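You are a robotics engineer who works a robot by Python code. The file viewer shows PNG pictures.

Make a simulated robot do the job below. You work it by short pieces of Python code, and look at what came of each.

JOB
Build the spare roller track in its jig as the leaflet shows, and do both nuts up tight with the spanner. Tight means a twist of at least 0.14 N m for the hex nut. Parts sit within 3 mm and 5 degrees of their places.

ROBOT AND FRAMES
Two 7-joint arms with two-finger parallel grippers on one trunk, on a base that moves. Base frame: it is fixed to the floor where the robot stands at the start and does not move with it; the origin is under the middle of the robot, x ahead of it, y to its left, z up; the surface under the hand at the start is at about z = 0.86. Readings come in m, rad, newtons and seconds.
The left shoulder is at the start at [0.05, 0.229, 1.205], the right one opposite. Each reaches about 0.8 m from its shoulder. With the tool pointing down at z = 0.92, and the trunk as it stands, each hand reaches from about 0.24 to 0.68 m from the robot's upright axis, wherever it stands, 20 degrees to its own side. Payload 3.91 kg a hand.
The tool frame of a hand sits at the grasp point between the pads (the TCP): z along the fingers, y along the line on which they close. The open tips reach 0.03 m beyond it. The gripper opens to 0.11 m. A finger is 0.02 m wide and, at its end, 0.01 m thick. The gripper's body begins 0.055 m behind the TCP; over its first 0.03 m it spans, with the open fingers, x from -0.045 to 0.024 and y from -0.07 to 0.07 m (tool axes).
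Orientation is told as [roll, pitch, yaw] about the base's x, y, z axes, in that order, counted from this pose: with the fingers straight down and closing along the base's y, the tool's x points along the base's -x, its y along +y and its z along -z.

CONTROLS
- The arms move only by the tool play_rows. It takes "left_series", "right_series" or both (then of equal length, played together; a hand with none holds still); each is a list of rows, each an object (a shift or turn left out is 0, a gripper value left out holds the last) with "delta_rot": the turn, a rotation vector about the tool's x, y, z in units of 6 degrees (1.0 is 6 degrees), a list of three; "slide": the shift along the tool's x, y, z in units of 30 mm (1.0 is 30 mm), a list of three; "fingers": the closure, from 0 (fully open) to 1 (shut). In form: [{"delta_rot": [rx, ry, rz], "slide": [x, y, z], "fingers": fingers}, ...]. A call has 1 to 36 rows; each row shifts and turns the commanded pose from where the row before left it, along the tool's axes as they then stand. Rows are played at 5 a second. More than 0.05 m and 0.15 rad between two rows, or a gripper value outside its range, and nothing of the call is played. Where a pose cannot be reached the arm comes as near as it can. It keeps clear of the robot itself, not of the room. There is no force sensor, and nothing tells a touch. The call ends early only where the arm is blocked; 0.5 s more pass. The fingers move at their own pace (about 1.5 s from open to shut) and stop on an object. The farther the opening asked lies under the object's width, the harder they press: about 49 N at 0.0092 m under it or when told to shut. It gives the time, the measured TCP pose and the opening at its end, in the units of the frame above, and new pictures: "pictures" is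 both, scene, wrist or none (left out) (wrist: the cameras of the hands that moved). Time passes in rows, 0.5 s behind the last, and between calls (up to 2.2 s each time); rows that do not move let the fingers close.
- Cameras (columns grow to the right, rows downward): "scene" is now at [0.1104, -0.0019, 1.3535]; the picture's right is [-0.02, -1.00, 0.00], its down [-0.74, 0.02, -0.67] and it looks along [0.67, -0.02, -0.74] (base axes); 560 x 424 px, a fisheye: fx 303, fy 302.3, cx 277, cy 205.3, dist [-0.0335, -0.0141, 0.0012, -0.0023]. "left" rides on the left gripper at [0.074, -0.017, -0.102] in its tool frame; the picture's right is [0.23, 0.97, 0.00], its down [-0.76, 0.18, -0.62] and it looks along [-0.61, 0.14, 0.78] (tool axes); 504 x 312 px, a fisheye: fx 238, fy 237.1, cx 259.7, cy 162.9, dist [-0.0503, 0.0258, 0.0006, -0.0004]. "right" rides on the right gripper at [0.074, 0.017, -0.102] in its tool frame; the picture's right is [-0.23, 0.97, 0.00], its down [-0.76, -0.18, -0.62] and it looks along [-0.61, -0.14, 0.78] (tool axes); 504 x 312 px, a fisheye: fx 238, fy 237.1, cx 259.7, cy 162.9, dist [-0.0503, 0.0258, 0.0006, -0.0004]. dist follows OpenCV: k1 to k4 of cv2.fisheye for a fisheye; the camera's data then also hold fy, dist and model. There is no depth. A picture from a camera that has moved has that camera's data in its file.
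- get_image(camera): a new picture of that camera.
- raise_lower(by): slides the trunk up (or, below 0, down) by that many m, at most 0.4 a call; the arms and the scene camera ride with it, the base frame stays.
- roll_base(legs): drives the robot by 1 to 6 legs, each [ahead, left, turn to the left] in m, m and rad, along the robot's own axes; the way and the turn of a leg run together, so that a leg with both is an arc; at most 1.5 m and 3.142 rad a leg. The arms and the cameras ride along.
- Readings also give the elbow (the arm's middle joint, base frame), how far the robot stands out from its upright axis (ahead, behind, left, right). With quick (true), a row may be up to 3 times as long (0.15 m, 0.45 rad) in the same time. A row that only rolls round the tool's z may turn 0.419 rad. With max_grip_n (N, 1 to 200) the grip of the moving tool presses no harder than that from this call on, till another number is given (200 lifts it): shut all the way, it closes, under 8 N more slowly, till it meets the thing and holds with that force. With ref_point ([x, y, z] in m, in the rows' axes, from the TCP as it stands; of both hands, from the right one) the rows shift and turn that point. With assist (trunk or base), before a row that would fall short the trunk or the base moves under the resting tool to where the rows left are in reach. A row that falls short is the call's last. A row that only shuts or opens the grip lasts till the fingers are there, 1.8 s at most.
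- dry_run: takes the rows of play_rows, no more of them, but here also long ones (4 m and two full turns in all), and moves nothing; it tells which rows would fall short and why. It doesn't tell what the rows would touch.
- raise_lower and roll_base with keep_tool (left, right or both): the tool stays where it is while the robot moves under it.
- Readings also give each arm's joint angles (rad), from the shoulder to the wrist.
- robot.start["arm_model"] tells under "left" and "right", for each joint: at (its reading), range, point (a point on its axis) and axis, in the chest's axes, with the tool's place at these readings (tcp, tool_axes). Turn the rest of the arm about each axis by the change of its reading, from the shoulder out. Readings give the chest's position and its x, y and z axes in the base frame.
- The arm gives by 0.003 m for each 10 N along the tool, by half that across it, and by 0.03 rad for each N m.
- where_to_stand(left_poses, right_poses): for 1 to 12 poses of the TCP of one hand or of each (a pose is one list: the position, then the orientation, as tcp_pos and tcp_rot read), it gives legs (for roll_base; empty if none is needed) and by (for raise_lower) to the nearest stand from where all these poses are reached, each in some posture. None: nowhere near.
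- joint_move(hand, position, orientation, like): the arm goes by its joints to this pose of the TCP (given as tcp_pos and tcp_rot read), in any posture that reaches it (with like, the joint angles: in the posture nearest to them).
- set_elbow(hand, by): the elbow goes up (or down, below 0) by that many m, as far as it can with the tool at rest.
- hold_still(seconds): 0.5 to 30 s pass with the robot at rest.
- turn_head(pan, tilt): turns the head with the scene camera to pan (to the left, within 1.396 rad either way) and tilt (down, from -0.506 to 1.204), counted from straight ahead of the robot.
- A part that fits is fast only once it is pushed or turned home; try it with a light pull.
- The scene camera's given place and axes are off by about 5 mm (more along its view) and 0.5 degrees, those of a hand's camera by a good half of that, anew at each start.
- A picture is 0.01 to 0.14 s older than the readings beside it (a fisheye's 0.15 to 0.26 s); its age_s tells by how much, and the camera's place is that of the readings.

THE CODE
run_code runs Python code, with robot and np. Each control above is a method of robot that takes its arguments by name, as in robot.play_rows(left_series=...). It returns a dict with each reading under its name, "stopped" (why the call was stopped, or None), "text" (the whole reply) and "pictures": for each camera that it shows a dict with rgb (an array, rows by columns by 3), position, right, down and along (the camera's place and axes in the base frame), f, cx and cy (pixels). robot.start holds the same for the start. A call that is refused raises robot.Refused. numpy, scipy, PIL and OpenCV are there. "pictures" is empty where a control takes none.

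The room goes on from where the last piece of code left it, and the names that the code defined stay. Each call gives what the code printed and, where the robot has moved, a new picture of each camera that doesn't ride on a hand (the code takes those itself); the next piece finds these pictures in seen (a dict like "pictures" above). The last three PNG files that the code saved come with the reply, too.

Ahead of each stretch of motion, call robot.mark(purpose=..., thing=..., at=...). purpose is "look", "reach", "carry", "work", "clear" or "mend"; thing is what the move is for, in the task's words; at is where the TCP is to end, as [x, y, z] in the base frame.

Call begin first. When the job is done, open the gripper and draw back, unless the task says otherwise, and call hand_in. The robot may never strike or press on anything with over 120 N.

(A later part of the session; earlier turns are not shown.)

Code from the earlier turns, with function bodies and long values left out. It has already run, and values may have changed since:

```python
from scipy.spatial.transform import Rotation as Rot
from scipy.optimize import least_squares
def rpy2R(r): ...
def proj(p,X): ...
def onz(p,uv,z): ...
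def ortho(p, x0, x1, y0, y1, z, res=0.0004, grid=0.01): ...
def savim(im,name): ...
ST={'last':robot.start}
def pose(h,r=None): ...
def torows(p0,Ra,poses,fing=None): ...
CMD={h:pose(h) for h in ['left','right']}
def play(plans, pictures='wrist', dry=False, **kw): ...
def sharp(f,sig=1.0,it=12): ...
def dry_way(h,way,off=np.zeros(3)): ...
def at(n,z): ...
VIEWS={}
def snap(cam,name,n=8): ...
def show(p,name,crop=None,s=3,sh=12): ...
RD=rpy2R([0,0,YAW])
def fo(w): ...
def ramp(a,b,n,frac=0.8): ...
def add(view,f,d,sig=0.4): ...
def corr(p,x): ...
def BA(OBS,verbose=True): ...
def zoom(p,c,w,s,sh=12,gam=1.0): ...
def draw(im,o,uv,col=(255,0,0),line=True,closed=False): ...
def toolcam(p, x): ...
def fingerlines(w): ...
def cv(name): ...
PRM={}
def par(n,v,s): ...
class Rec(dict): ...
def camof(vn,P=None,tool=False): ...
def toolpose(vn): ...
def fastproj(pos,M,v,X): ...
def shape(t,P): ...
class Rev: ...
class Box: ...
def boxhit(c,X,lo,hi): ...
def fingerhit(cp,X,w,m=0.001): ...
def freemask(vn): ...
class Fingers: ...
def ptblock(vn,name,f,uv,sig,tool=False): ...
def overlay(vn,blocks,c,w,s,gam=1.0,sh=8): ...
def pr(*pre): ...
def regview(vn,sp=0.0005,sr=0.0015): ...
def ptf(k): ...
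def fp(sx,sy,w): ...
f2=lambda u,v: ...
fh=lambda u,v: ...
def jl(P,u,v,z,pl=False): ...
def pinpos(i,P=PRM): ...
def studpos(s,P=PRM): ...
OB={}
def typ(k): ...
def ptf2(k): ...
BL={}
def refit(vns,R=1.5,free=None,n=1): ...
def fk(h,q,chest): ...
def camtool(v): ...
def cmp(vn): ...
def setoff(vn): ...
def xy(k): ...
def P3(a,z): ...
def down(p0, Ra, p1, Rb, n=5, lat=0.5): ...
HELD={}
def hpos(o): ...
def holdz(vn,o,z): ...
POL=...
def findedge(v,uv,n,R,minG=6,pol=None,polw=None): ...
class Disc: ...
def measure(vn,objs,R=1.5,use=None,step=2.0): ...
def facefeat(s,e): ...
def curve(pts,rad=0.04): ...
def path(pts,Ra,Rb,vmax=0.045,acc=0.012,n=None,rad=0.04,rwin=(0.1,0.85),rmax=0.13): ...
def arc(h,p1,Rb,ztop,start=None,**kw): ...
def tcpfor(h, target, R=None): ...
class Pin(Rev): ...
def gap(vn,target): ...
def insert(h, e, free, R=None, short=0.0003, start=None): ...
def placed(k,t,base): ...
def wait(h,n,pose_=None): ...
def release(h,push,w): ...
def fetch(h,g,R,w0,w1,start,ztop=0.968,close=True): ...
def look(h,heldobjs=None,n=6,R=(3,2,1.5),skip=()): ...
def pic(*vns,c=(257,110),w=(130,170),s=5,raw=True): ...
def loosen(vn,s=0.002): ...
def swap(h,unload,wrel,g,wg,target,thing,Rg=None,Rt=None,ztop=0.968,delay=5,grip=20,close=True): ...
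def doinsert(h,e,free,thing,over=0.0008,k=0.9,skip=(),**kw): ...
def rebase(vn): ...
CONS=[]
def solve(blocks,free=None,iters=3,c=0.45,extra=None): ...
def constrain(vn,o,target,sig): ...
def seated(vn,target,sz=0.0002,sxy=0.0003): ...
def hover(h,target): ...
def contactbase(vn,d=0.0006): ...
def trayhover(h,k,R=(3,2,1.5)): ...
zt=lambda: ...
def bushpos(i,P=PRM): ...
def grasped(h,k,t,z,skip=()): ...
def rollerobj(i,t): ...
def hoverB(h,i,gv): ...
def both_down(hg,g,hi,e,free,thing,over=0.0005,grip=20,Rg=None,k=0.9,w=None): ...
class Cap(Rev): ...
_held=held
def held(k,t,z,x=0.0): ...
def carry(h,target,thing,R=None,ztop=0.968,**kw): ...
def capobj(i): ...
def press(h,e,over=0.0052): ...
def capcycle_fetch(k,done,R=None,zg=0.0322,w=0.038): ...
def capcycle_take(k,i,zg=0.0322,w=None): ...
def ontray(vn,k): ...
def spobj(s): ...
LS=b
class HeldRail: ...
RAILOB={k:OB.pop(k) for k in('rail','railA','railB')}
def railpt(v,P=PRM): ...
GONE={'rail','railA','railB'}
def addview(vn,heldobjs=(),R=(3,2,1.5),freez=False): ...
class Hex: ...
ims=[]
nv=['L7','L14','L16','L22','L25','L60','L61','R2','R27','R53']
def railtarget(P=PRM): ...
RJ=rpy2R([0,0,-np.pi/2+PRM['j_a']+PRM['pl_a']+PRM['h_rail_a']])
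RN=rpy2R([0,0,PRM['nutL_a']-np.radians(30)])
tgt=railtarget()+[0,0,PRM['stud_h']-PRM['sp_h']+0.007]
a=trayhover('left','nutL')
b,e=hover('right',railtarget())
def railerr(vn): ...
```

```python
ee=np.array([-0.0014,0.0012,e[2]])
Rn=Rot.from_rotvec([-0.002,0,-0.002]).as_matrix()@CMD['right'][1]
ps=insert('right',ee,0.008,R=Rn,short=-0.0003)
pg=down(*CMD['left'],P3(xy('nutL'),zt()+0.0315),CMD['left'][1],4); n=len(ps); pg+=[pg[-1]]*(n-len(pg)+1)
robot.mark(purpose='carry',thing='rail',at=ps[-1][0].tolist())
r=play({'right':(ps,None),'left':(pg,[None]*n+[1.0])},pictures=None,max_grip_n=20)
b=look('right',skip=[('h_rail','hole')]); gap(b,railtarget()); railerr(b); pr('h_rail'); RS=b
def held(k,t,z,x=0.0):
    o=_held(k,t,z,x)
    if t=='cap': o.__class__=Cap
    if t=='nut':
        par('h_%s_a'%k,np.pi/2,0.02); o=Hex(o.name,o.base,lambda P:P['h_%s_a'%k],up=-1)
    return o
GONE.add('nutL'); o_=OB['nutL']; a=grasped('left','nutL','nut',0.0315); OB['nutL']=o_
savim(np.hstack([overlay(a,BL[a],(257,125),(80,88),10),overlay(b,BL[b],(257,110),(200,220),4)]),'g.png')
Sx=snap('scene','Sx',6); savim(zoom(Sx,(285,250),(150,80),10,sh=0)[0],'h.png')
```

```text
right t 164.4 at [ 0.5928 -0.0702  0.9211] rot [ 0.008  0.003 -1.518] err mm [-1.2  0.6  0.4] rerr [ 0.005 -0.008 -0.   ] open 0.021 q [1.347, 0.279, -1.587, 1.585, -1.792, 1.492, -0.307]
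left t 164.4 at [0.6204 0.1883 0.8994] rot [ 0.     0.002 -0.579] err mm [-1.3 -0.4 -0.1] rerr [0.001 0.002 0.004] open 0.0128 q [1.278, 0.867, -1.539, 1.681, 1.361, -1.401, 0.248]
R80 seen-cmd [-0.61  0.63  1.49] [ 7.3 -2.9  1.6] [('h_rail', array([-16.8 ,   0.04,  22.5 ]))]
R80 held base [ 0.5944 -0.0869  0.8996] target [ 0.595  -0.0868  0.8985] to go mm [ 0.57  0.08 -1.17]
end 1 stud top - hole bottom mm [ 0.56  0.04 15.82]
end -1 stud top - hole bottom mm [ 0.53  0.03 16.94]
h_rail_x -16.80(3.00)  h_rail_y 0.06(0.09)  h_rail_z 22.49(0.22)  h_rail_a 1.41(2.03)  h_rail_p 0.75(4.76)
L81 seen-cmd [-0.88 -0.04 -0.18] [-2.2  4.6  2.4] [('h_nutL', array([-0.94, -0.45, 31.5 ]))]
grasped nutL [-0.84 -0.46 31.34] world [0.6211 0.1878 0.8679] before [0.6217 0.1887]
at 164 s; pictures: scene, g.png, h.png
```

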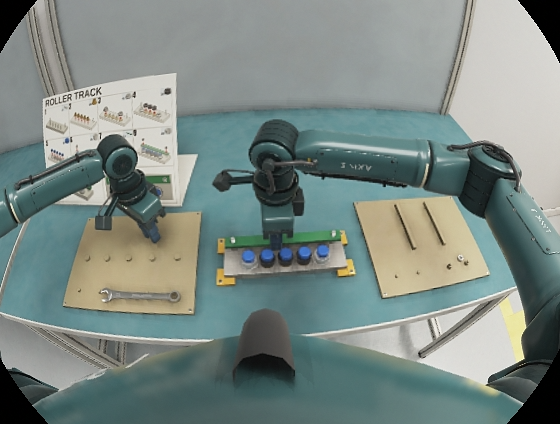

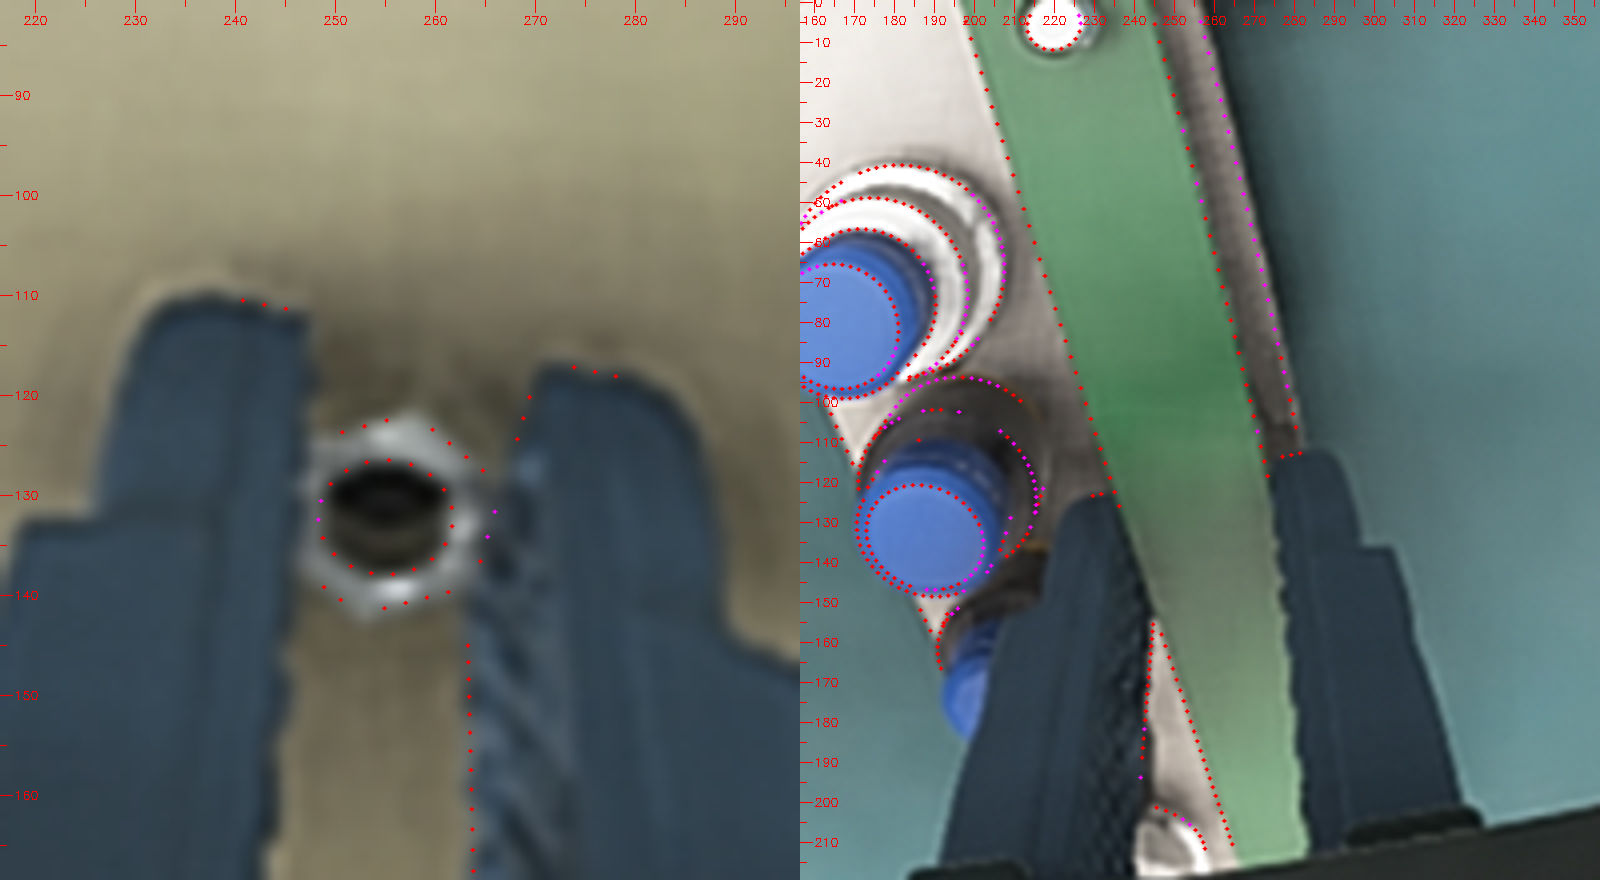

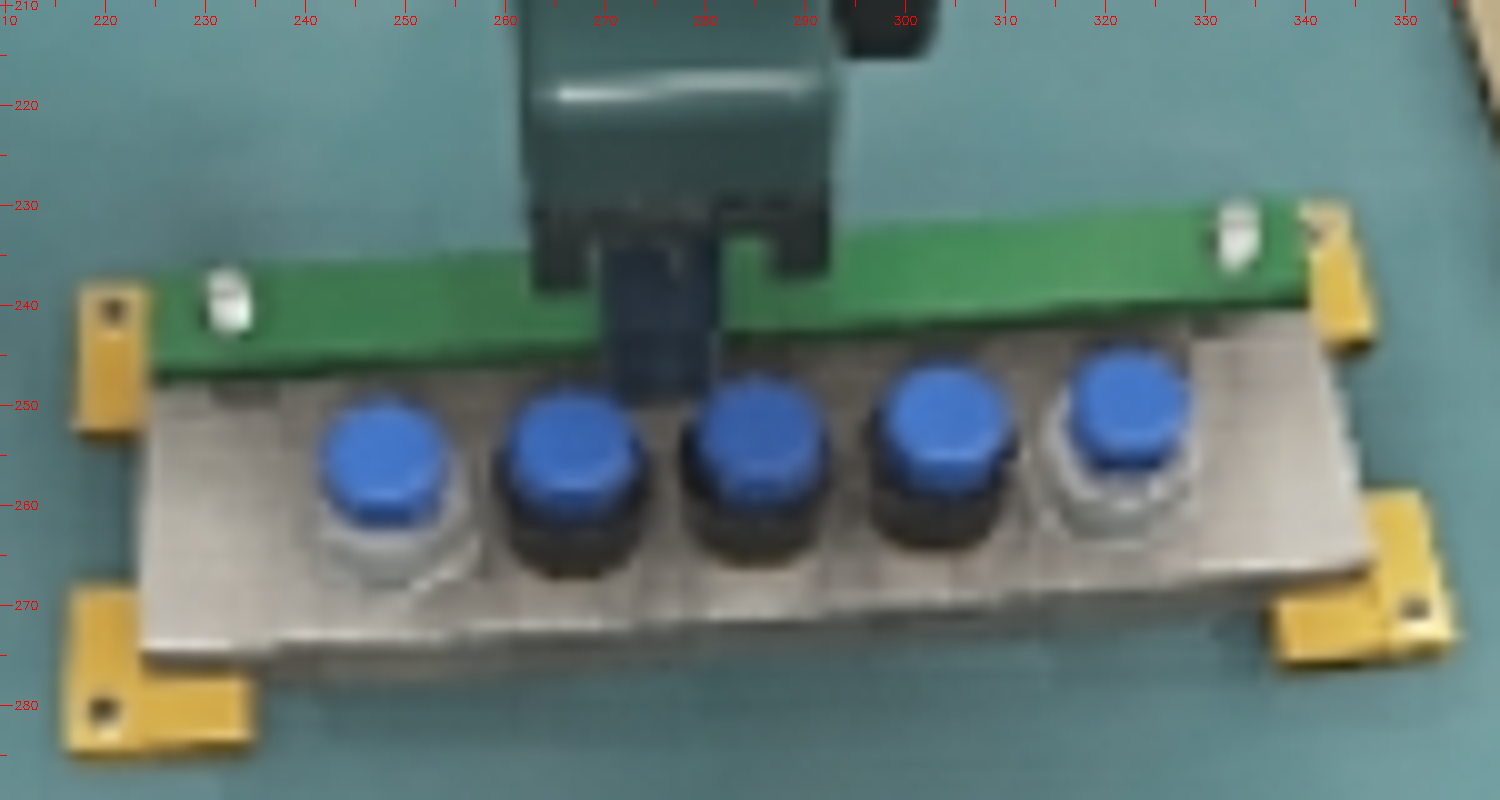

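```python
LG=a
ims=[]
for vn in ['R2','R27','S2','R53']:
    c=camof(vn); u=proj(c,P3(xy('nutR')-[0.005,0],zt()+0.003))[0]
    w=28 if vn in('R2','S2') else 56
    ims.append(zoom(VIEWS[vn],u,(w,w),784//w,sh=10 if vn!='S2' else 0)[0])
savim(np.vstack([np.hstack(ims[:2]),np.hstack(ims[2:])]),'g.png')
```

```text
at 164 s; pictures: g.png
```

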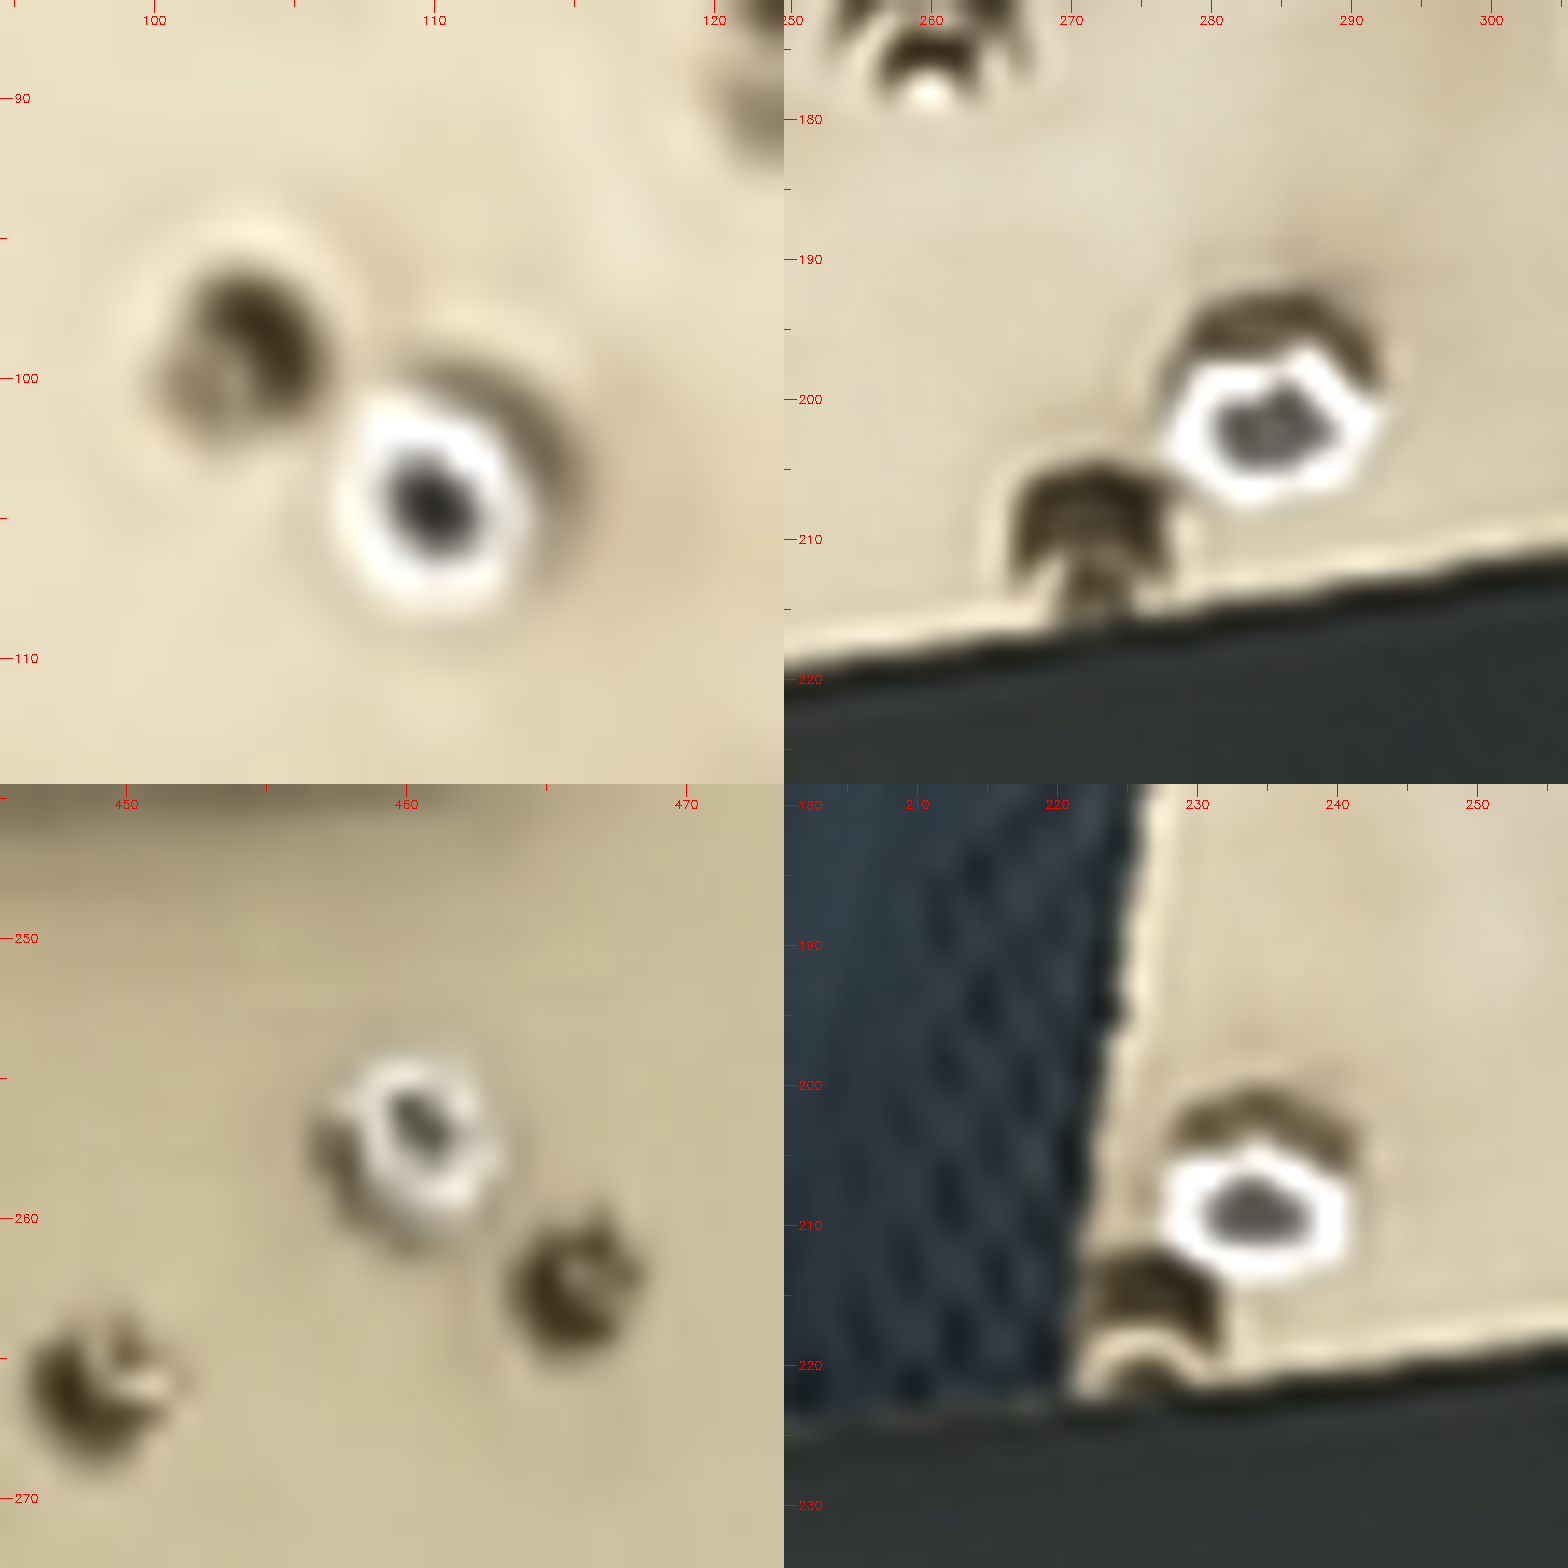

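```python
pg_=[]
for vn,uv in [('R27',(271.9,204.7)),('R53',(226.7,211.7))]:
    c=camof(vn); X=onz(c,uv,zt())[0]; d=X-c['position']; d[2]=0; d/=np.linalg.norm(d); pg_.append(X+d*0.005); print(X+d*0.005)
print(onz(camof('R2'),(103.4,98.5),zt()+0.003), onz(camof('S2'),(465.8,262.6),zt()+0.003))
peg=np.mean(pg_,0)[:2]; rel=peg-xy('nutR'); print(rel,np.degrees(np.arctan2(rel[1],rel[0])))
for a_ in(32,92,152):
    n=np.array([np.cos(np.radians(a_)),np.sin(np.radians(a_))]); print(a_,'along',abs(rel@n),'lateral',rel@[-n[1],n[0]])
def myik(h,p,R,q0,chest):
    f=lambda q:np.concatenate([(fk(h,q,chest)[0]-p)*5,Rot.from_matrix(fk(h,q,chest)[1]@R.T).as_rotvec(),(q-q0)*1e-3])
    return least_squares(f,q0).x
ch=VIEWS[RS]['chest']
print(myik('left',studpos(1)+[0,0,0.055],RD,VIEWS['L74']['q'],ch)); print(myik('right',studpos(-1)+[0,0,0.055],RD,VIEWS['R44']['q'],ch))
```

```text
[ 0.525  -0.4816  0.868 ]
[ 0.5239 -0.4804  0.868 ]
[[ 0.5231 -0.4788  0.871 ]] [[ 0.5234 -0.4794  0.871 ]]
[-0.0136 -0.013 ] -136.37883630501207
32 along 0.01844081164926308 lateral -0.0037924541498703694
92 along 0.012504767461106998 lateral 0.014073984279730656
152 along 0.005936044188156087 lateral 0.017866438429601023
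[ 1.3711  0.4565 -1.5823  1.7183  1.3786 -1.4992 -0.2512]
[ 1.3611  0.6014 -1.5636  1.7534 -1.7613  1.493  -0.4619]
at 164 s; pictures: none, as the robot has not moved
```

```python
def Ryaw(deg): return rpy2R([0,0,np.radians(deg)])
contactbase(RS,0.0005); rebase(LG)
p,R=CMD['right']; q=(p+[0.0006,0,0],R)
gR=P3(xy('nutR'),zt()+0.0315+0.018); RNR=Ryaw(np.degrees(PRM['nutR_a'])-150)
pr_=[q,q]+arc('right',gR,RNR,0.985,start=q,rad=0.035); fr=[None,fo(0.0248)]+[None]*(len(pr_)-2)
YL=90.0
t=tcpfor('left',studpos(1)+[0,0,PRM['stud_h']+0.005],Ryaw(YL))
pl=wait('left',3)+arc('left',t,Ryaw(YL),0.968,rmax=0.147,rwin=(0.08,0.95)); pl+=[pl[-1]]*2
print(len(pl),len(pr_))
plan={'left':(pl,None),'right':(pr_,fr)}
d=play(plan,dry=True); assert 'every row' in d['text']
robot.mark(purpose='carry',thing='nut',at=t.tolist())
r=play(plan,pictures=None,max_grip_n=20); print(r['text'])
par('rj_u',0,0.0005); par('rj_v',0,0.0005); par('rj_a',0,0.003); par('rj_z',0.021,0.001)
def rjc(P): return jl(P,P['stud_u']+P['rj_u'],P['pin_v']+P['rj_v'],P['zplate']+P['rj_z'],True)
OB['railJ']=Box('railJ',lambda P:(rjc(P),P['j_a']+P['pl_a']+P['rj_a'],(-P['rail_hx'],P['rail_hx'],-P['rail_hy'],P['rail_hy'],P['zplate']+P['rj_z']-0.0072,P['zplate']+P['rj_z'])),mode='all'); OB['railJ'].bev='bev_r'
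a=trayhover('right','nutR'); b,e=hover('left',studpos(1)+[0,0,PRM['stud_h']])
savim(np.hstack([overlay(a,BL[a],(257,110),(200,220),4),overlay(b,BL[b],(257,110),(200,220),4)]),'g.png')
```

```text
27 18
every row is in reach
left t 169.9 at [0.5924 0.0073 0.9435] rot [ 0.001 -0.002  1.569] err mm [ 2.9 -0.1 -1.9] rerr [ 0.002  0.001 -0.002] open 0.0122 q [1.283, 0.447, -1.445, 1.717, 1.316, -1.609, 2.817]
right t 169.9 at [ 0.5384 -0.4685  0.9155] rot [ 0.006 -0.002 -2.053] err mm [ 0.3 -0.5 -2. ] rerr [-0.005 -0.004  0.001] open 0.0252 q [1.22, 1.388, -1.511, 1.873, -1.726, 1.314, -0.585]
t: 169.9
left_tcp_pos: [0.5924, 0.0073, 0.9435]
left_tcp_rot: [0.001, -0.002, 1.569]
left_opening: 0.0122
left_joint angles: [1.283, 0.447, -1.445, 1.717, 1.316, -1.609, 2.817]
left_elbow: [0.4793, 0.2843, 1.1298]
right_tcp_pos: [0.5384, -0.4685, 0.9155]
right_tcp_rot: [0.006, -0.002, -2.053]
right_opening: 0.0252
right_joint angles: [1.22, 1.388, -1.511, 1.873, -1.726, 1.314, -0.585]
right_elbow: [0.278, -0.589, 1.1825]
left joints allow a turn about the tool's z of: [5.76, -0.175]
right joints allow a turn about the tool's z of: [3.491, -2.269]
trunk travel left (down, up): [-0.425, 0.078]
robot x, y, heading: [0.1485, -0.063, 0.004]
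stands out: [0.496, 0.295, 0.405, 0.59]
chest position: [0.1515, -0.0591, 1.2073]
chest axes: [[1.0, 0.0009, 0.0], [-0.0009, 1.0, 0.0], [0.0, 0.0, 1.0]]
head pan, tilt: [-0.023, 0.838]
R82 seen-cmd [ 0.44 -1.02 -1.97] [-1.9 -6.   3.5] []
nutR [ 0.5381 -0.4679] moved [0.05 0.1 ] tool [ 0.5386 -0.4689  0.9156]
L83 seen-cmd [ 1.83 -0.45 -0.85] [5.2 3.3 1.1] [('h_nutL', array([-0.78,  0.04, 31.34]))]
L83 held base [0.5912 0.0079 0.9132] target [0.5899 0.0082 0.909 ] to go mm [-1.23  0.35 -4.15]
at 170 s; pictures: scene, g.png
```

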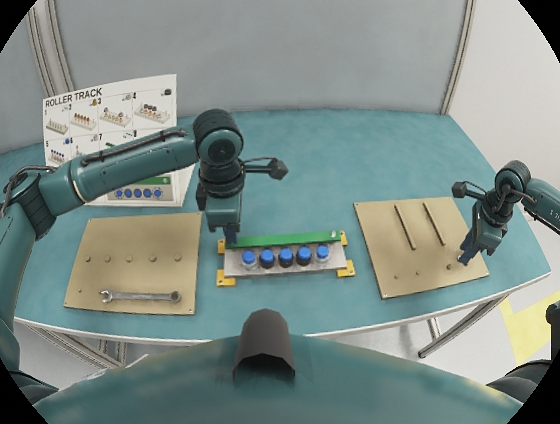

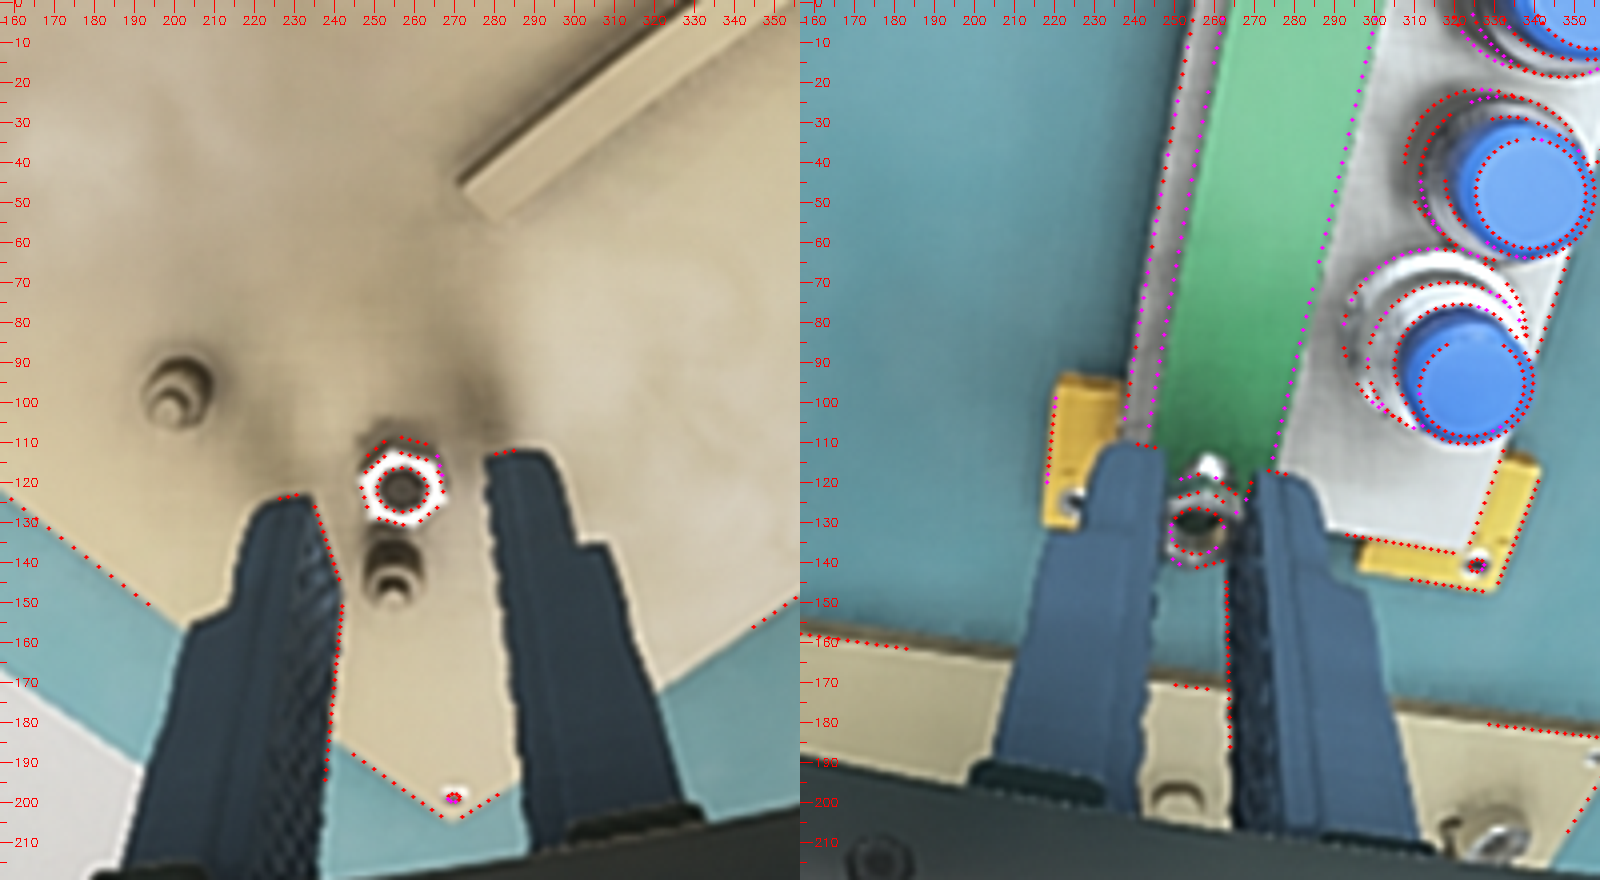

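```python
import inspect
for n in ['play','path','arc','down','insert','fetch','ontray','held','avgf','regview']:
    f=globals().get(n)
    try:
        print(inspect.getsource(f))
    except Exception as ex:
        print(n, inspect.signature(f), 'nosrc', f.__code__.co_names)
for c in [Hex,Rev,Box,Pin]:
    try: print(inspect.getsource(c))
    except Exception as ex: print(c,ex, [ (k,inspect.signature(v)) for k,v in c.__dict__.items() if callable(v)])
print(list(OB), GONE)
pic('L83')
```

```text
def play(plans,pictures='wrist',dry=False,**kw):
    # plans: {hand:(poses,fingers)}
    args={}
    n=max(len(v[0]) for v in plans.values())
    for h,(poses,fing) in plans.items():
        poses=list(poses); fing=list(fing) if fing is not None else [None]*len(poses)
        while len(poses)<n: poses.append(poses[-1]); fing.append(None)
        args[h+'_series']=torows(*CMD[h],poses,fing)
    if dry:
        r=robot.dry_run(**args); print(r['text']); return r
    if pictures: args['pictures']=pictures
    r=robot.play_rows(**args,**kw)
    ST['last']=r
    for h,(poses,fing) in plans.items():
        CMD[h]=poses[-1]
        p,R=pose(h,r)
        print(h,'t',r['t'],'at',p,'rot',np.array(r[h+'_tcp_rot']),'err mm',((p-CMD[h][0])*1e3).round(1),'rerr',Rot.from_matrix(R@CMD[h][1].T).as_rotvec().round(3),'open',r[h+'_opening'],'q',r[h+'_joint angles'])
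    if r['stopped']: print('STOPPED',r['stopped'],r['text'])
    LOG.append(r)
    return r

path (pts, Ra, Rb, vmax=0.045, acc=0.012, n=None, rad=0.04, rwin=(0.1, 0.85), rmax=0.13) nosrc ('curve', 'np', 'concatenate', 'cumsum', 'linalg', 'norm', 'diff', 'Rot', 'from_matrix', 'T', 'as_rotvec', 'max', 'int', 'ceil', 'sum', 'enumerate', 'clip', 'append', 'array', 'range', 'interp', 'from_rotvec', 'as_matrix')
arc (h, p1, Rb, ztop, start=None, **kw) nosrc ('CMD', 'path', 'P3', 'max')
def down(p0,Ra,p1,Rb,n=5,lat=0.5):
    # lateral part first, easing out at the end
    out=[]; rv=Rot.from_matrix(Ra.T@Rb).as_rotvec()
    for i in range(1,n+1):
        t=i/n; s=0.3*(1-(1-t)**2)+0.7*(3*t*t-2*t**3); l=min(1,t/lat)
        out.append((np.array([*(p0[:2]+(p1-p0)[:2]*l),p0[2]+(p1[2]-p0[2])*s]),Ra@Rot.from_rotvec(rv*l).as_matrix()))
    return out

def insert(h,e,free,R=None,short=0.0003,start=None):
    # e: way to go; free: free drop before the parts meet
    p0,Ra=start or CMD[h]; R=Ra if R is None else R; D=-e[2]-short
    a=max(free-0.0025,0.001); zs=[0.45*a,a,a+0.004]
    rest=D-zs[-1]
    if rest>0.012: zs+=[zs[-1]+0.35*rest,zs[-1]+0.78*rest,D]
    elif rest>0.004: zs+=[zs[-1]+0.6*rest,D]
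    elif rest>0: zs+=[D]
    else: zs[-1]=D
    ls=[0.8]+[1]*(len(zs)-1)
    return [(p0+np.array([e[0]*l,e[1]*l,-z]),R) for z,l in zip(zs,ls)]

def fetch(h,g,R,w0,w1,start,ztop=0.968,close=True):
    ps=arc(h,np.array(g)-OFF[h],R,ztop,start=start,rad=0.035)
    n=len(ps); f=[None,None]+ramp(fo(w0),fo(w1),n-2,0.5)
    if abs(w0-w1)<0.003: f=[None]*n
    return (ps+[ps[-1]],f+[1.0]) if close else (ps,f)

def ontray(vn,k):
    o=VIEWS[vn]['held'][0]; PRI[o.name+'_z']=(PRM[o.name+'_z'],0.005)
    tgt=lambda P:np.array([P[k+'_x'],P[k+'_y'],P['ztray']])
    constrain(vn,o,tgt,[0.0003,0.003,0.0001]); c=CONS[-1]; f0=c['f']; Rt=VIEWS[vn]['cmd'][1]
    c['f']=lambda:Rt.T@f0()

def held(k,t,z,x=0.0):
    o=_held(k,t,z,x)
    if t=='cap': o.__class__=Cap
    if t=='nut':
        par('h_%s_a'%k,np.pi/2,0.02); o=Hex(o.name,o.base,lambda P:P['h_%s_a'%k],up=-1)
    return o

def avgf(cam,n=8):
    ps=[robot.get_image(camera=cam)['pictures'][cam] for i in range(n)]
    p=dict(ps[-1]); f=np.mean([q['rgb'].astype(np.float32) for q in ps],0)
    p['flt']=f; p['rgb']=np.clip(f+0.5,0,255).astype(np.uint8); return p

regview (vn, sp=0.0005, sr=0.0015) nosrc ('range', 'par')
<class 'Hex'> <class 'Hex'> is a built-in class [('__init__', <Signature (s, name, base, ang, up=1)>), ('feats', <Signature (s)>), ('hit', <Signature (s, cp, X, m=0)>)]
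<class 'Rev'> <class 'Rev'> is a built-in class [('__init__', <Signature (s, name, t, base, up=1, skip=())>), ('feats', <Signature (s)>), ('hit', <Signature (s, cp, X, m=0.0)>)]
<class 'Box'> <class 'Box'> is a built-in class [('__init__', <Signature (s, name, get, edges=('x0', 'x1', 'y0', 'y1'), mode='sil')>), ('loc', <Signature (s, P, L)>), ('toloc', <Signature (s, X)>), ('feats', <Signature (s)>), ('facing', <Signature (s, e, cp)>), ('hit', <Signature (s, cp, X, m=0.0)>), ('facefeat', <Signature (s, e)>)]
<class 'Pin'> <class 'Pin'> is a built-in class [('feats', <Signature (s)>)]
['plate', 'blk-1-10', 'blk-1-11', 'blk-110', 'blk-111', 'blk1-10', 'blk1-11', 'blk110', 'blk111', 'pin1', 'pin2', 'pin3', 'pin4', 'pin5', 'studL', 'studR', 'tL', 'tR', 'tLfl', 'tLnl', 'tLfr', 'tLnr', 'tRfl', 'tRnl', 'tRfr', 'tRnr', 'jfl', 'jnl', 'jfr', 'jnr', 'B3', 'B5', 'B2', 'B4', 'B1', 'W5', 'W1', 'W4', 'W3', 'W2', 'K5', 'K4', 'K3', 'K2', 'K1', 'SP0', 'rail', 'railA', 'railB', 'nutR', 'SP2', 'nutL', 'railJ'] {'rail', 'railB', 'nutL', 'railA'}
at 170 s; pictures: g.png
```

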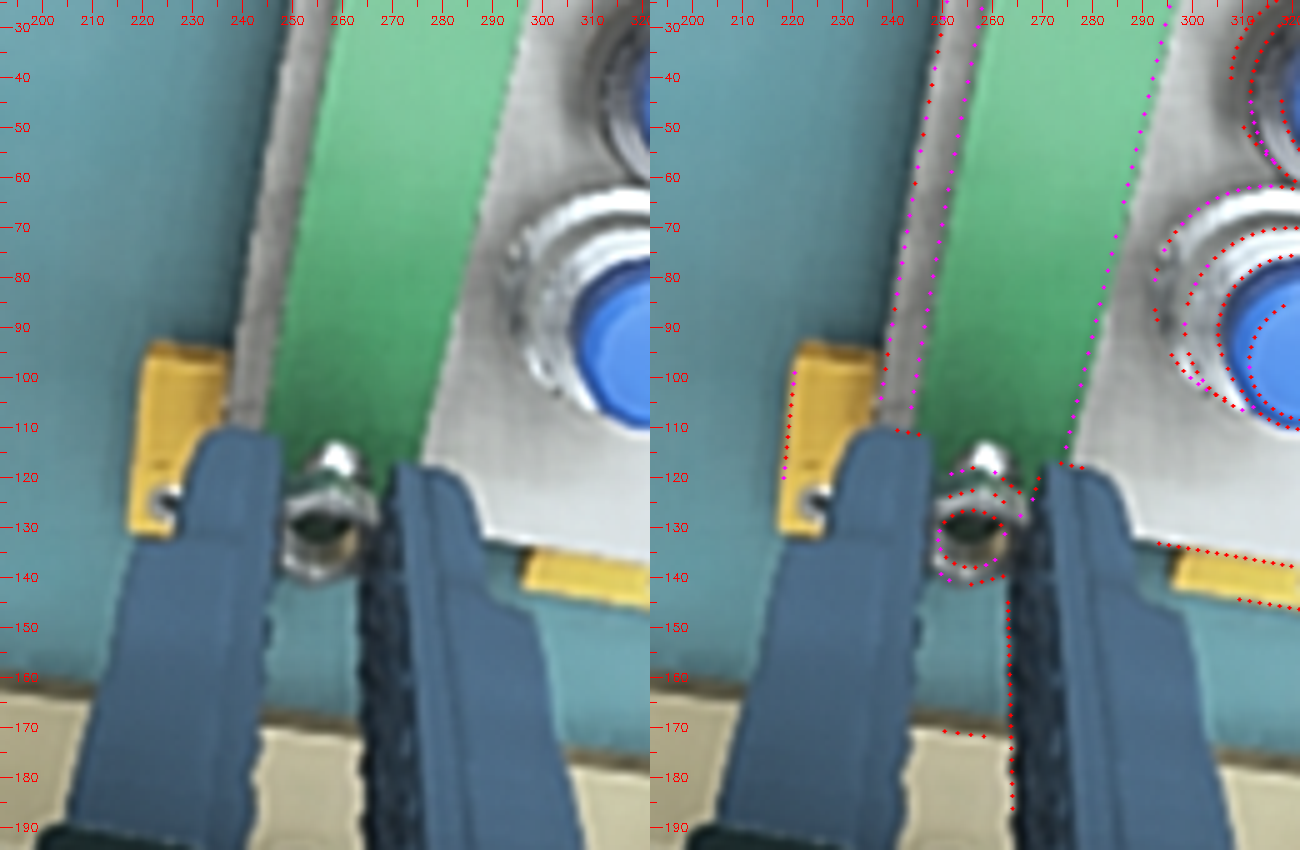

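```python
pr('rj_','h_nutL','nut')
vn='L83'
print([ (k,len(v)) for k,v in BL.items()][-12:])
for r_ in (2.5,1.5,1.5):
    BL[vn]=measure(vn,VIEWS[vn]['objs'],r_)
    solve(sum([BL[v] for v in BL if any(b['ob'].name=='railJ' for b in BL[v]) or v==vn],[]),free=lambda k:k.startswith('V'+vn+'_') or k.startswith('rj_') or k=='fd_'+vn or (k.startswith('h_nutL') and not k.endswith('_z')))
pr('rj_','h_nutL'); cmp(vn)
print(studpos(1), [k for k in PRM if 'stud' in k])
savim(overlay(vn,BL[vn],(252,130),(500,260),3),'g.png')
savim(np.hstack([zoom(VIEWS[vn],(257,125),(50,60),14,sh=8)[0],overlay(vn,BL[vn],(257,125),(50,60),14)]),'h.png')
```

```text
rj_u 0.00(0.00)  rj_v 0.00(0.00)  rj_a 0.00(0.00)  rj_z 21.00(0.00)
h_nutL_x -0.78(0.10)  h_nutL_y 0.04(0.16)  h_nutL_z 31.34(0.16)  h_nutL_a 1571.22(19.09)
nutL_x 621.68(0.03)  nutL_y 188.67(0.03)  nutR_x 538.13(0.12)  nutR_y -467.90(0.12)  nut_h 6.32(0.09)  nut_a 6.47(0.02)  nut_ri 4.14(0.04)  nutL_a -59.56(15.20)  nutR_a 564.19(67.56)
[('L72', 11), ('L73', 10), ('L74', 33), ('R75', 10), ('L76', 28), ('R77', 10), ('L78', 65), ('R79', 41), ('R80', 33), ('L81', 48), ('R82', 17), ('L83', 47)]
rj_u -0.91(0.15)  rj_v -0.00(0.50)  rj_a 0.46(2.19)  rj_z 21.33(0.68)
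h_nutL_x -0.76(0.09)  h_nutL_y 0.06(0.15)  h_nutL_z 31.34(0.16)  h_nutL_a 1571.35(18.93)
L83 read [ 2.94 -0.08 -1.85] [ 2.   1.  -1.8]
L83 camd [ 1.54  0.96 -0.56] [ 3.   4.1 -1.6]
L83 fk [ 1.76  0.92 -1.83] [ 1.8  2.3 -2. ]
L83 seen [ 1.68 -0.52 -0.97] [6.  2.9 0.9]
[0.5899 0.0082 0.878 ] ['stud_r', 'stud_h', 'stud_c', 'stud_u', 'stud_v', 'stud_rt']
at 170 s; pictures: g.png, h.png
```

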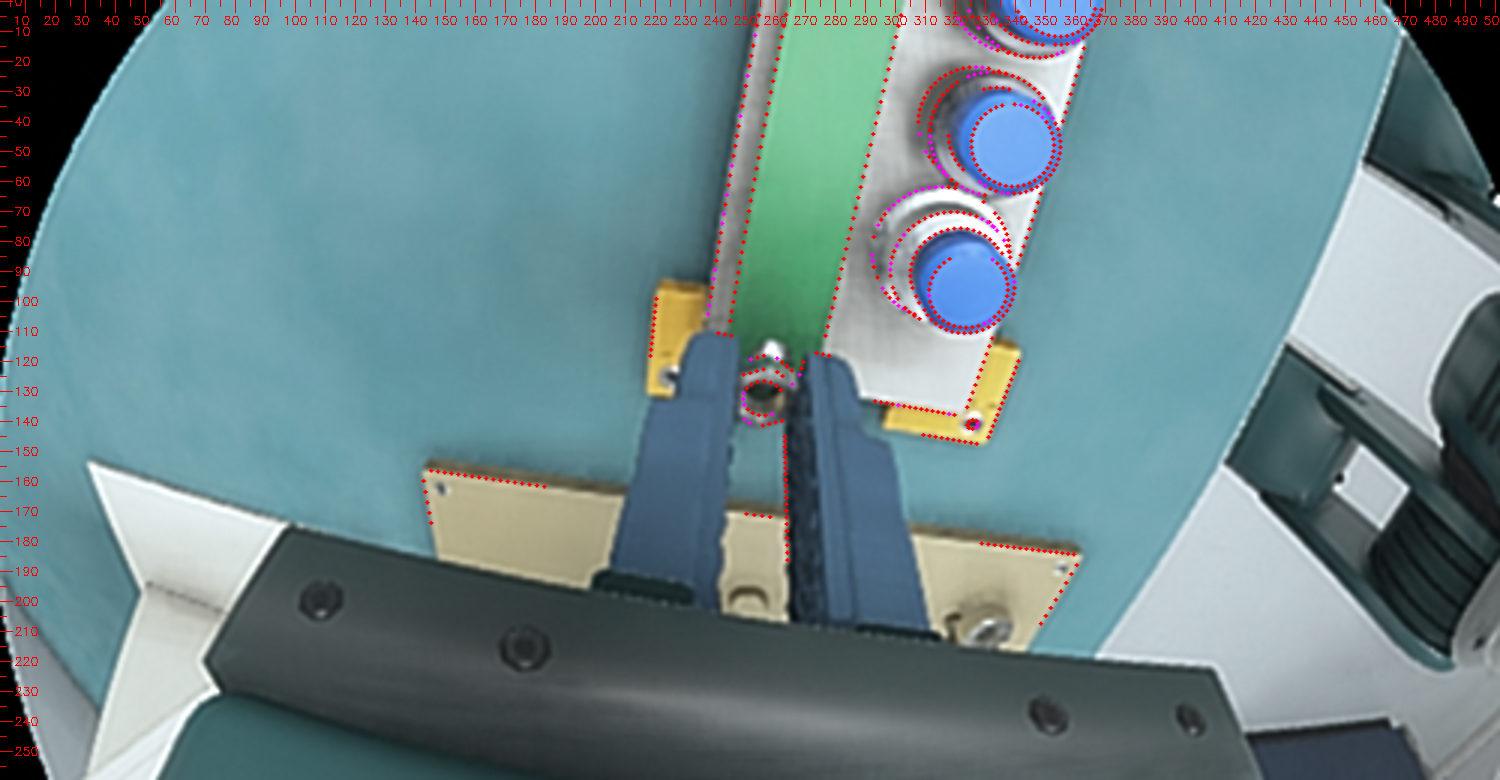

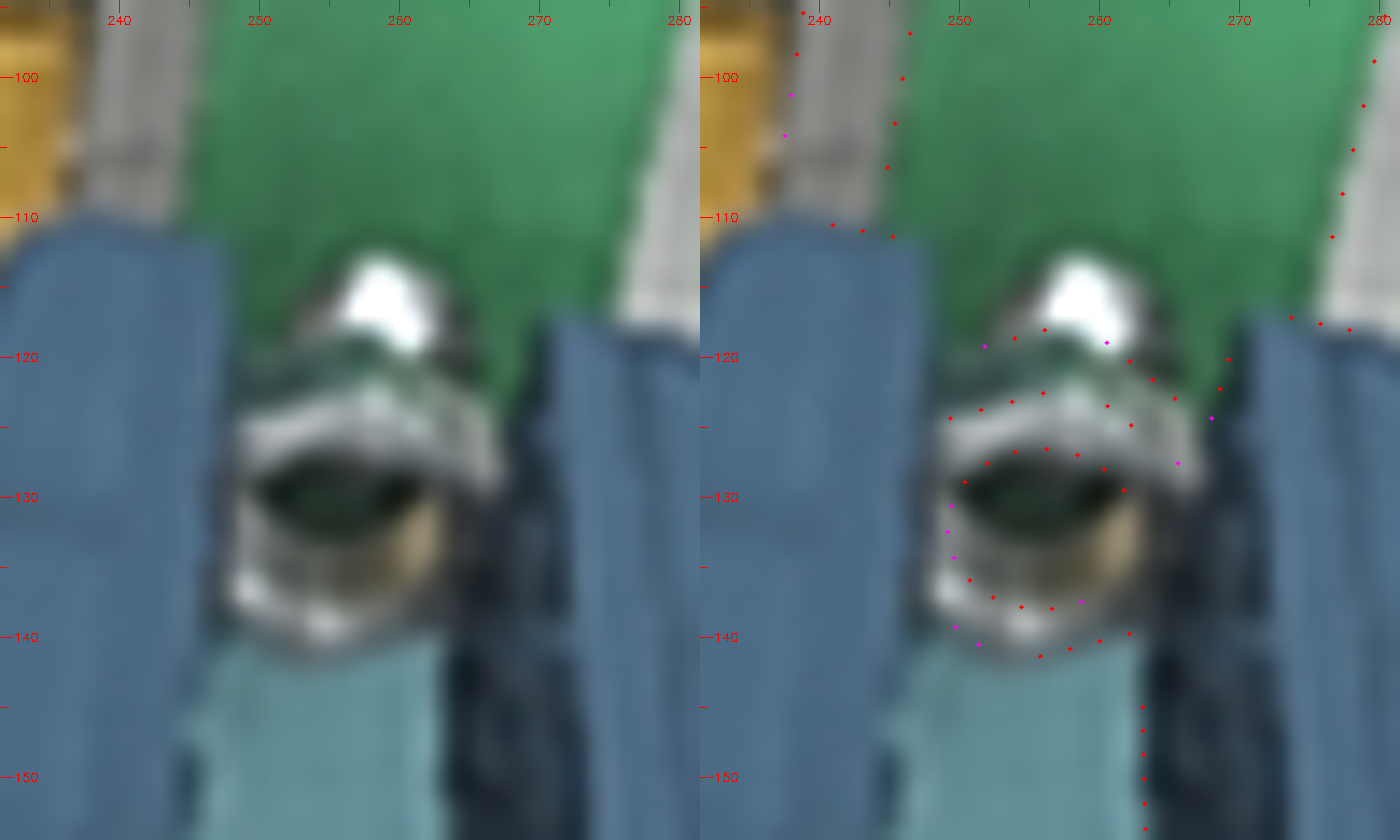

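```python
pr('stud')
rebase('L83')
top=lambda s:studpos(s)+[0,0,PRM['stud_h']]
e=gap('L83',top(1)); print(CMD['left'][0], hpos(HELD['left']))
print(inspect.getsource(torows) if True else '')
print([ (v,[ (b['ob'].name) for b in BL[v] if 'stud' in b['ob'].name]) for v in BL if any('stud' in b['ob'].name for b in BL[v])][-8:])
```

```text
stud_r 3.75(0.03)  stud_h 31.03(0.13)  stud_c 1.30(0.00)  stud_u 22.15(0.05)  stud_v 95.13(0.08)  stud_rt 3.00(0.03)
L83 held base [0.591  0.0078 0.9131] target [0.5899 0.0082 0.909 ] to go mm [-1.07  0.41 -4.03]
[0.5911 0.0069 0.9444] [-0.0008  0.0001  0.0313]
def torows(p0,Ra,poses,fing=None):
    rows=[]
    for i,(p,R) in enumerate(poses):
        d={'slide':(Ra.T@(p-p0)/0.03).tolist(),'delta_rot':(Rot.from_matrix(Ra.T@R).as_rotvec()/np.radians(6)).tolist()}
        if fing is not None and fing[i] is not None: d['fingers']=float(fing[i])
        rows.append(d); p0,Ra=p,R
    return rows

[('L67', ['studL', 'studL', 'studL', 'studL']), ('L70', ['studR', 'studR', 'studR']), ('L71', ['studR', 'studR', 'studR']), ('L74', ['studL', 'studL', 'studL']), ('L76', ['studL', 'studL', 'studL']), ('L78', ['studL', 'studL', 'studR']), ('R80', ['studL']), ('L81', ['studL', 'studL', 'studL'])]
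at 170 s; pictures: none, as the robot has not moved
```

```python
p0,R0=CMD['left']
l=np.array([e[0]*0.92,e[1]*0.92,0])
ps=[(p0+l*0.9+[0,0,-0.001],R0),(p0+l+[0,0,-0.0025],R0),(p0+l+[0,0,-0.0045],R0),(p0+l+[0,0,e[2]-0.0022],R0)]
ps+=[ps[-1]]*2
robot.mark(purpose='carry',thing='hex nut onto the left stud',at=ps[-1][0].tolist())
r=play({'left':(ps,None)},pictures=None)
b=look('left'); gap(b,top(1)); cmp(b); print(r['chest position'])
savim(np.hstack([zoom(VIEWS[b],(257,125),(50,60),14,sh=8)[0],overlay(b,BL[b],(257,125),(50,60),14)]),'h.png')
```

```text
left t 171.2 at [0.5914 0.008  0.9374] rot [ 0.001 -0.002  1.569] err mm [ 1.2  0.8 -0.7] rerr [ 0.002 -0.001  1.569] open 0.0122 q [1.272, 0.449, -1.45, 1.716, 1.304, -1.6, 2.815]
L84 seen-cmd [ 0.17  0.14 -0.13] [ 5.6  3.  -0.6] [('h_nutL', array([-0.67,  0.05, 31.34]))]
L84 held base [0.5902 0.0082 0.9067] target [0.5899 0.0082 0.909 ] to go mm [-0.26 -0.01  2.33]
L84 read [ 1.24  0.77 -0.75] [   2.4   -0.8 1569. ]
L84 camd [ 1.19  1.29 -0.36] [ 1.8  3.2 -2.4]
L84 fk [ 0.6   1.86 -0.63] [ 2.2  1.3 -2. ]
L84 seen [ 0.17  0.14 -0.13] [ 5.6  3.  -0.6]
[0.1515, -0.0591, 1.2073]
at 171 s; pictures: scene, h.png
```

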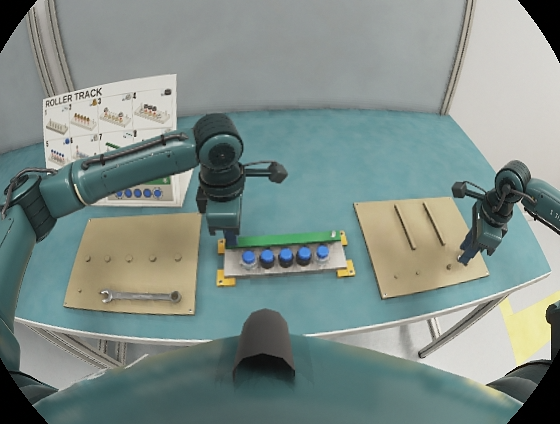

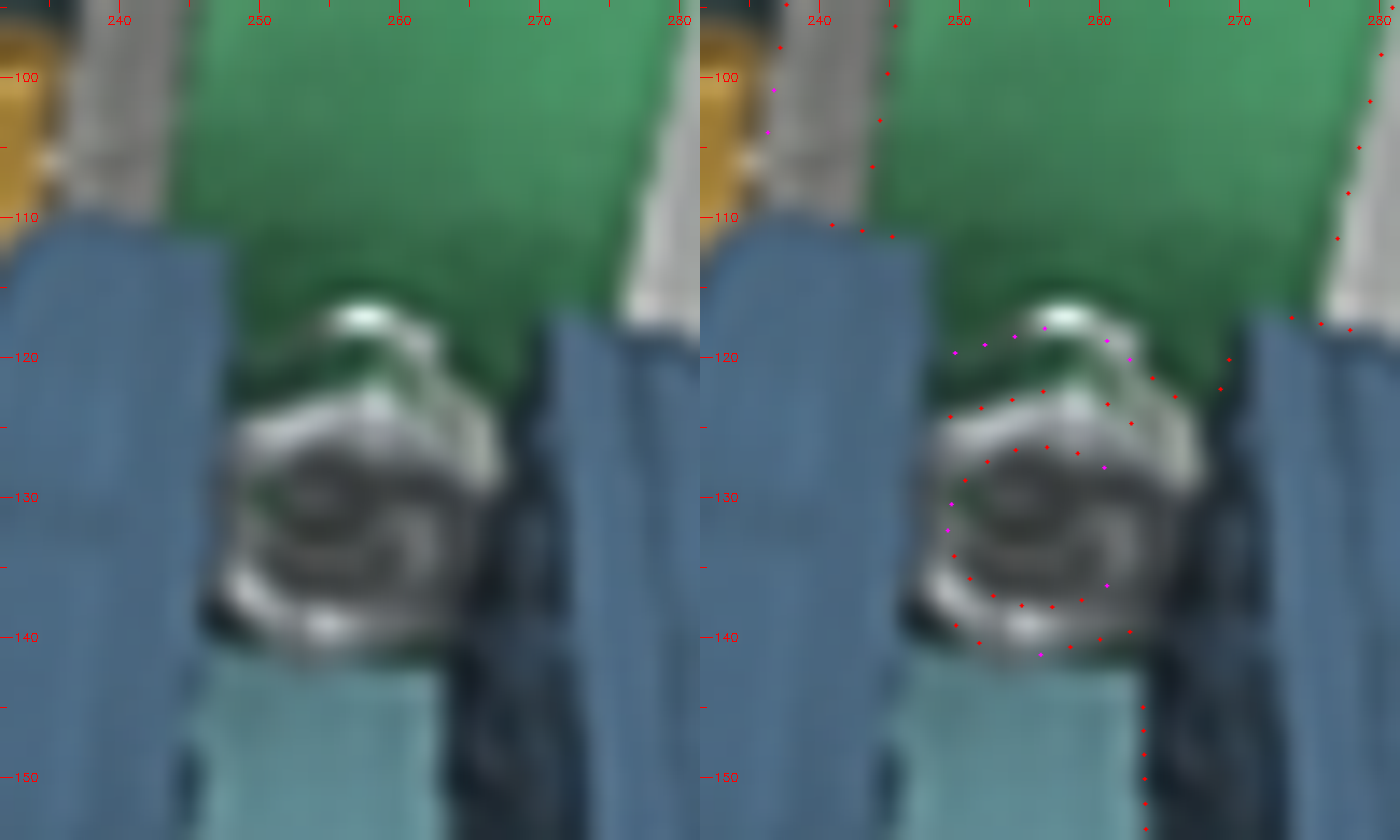

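```python
R0=np.diag([-1.,1,-1]); print(np.allclose(Ryaw(90),CMD['left'][1],atol=1e-6))
VIEWS['L84']['tcp']=pose('left',ST['last'])
pa,Ra=CMD['left']
ps=[(pa+[-0.0001,0,-0.0015],Ra),(pa+[-0.0002,0,-0.0028],Ra)]; ps+=[ps[-1]]*2
robot.mark(purpose='carry',thing='hex nut onto the left stud',at=ps[-1][0].tolist())
r=play({'left':(ps,None)},pictures=None)
b=look('left'); gap(b,top(1)); cmp(b); print(r['chest position'])
savim(np.hstack([zoom(VIEWS[b],(257,125),(50,60),14,sh=8)[0],overlay(b,BL[b],(257,125),(50,60),14)]),'h.png')
```

```text
True
left t 172.1 at [0.5906 0.0086 0.9357] rot [0.001 0.    1.569] err mm [0.6 1.4 0.4] rerr [ 0.     0.001 -0.002] open 0.0122 q [1.267, 0.45, -1.452, 1.719, 1.299, -1.595, 2.815]
L85 seen-cmd [-0.22 -0.13  0.45] [ 3.8  0.4 -1.4] [('h_nutL', array([-0.75, -0.12, 31.34]))]
L85 held base [0.5898 0.008  0.9045] target [0.5899 0.0082 0.909 ] to go mm [0.07 0.25 4.55]
L85 read [0.64 1.37 0.35] [ 0.   1.  -1.8]
L85 camd [ 1.07  1.69 -0.66] [-0.3  0.9 -3.1]
L85 fk [-0.11  1.21 -0.28] [ 0.5  0.7 -4.5]
L85 seen [-0.22 -0.13  0.45] [ 3.8  0.4 -1.4]
[0.1517, -0.0594, 1.2073]
at 172 s; pictures: scene, h.png
```

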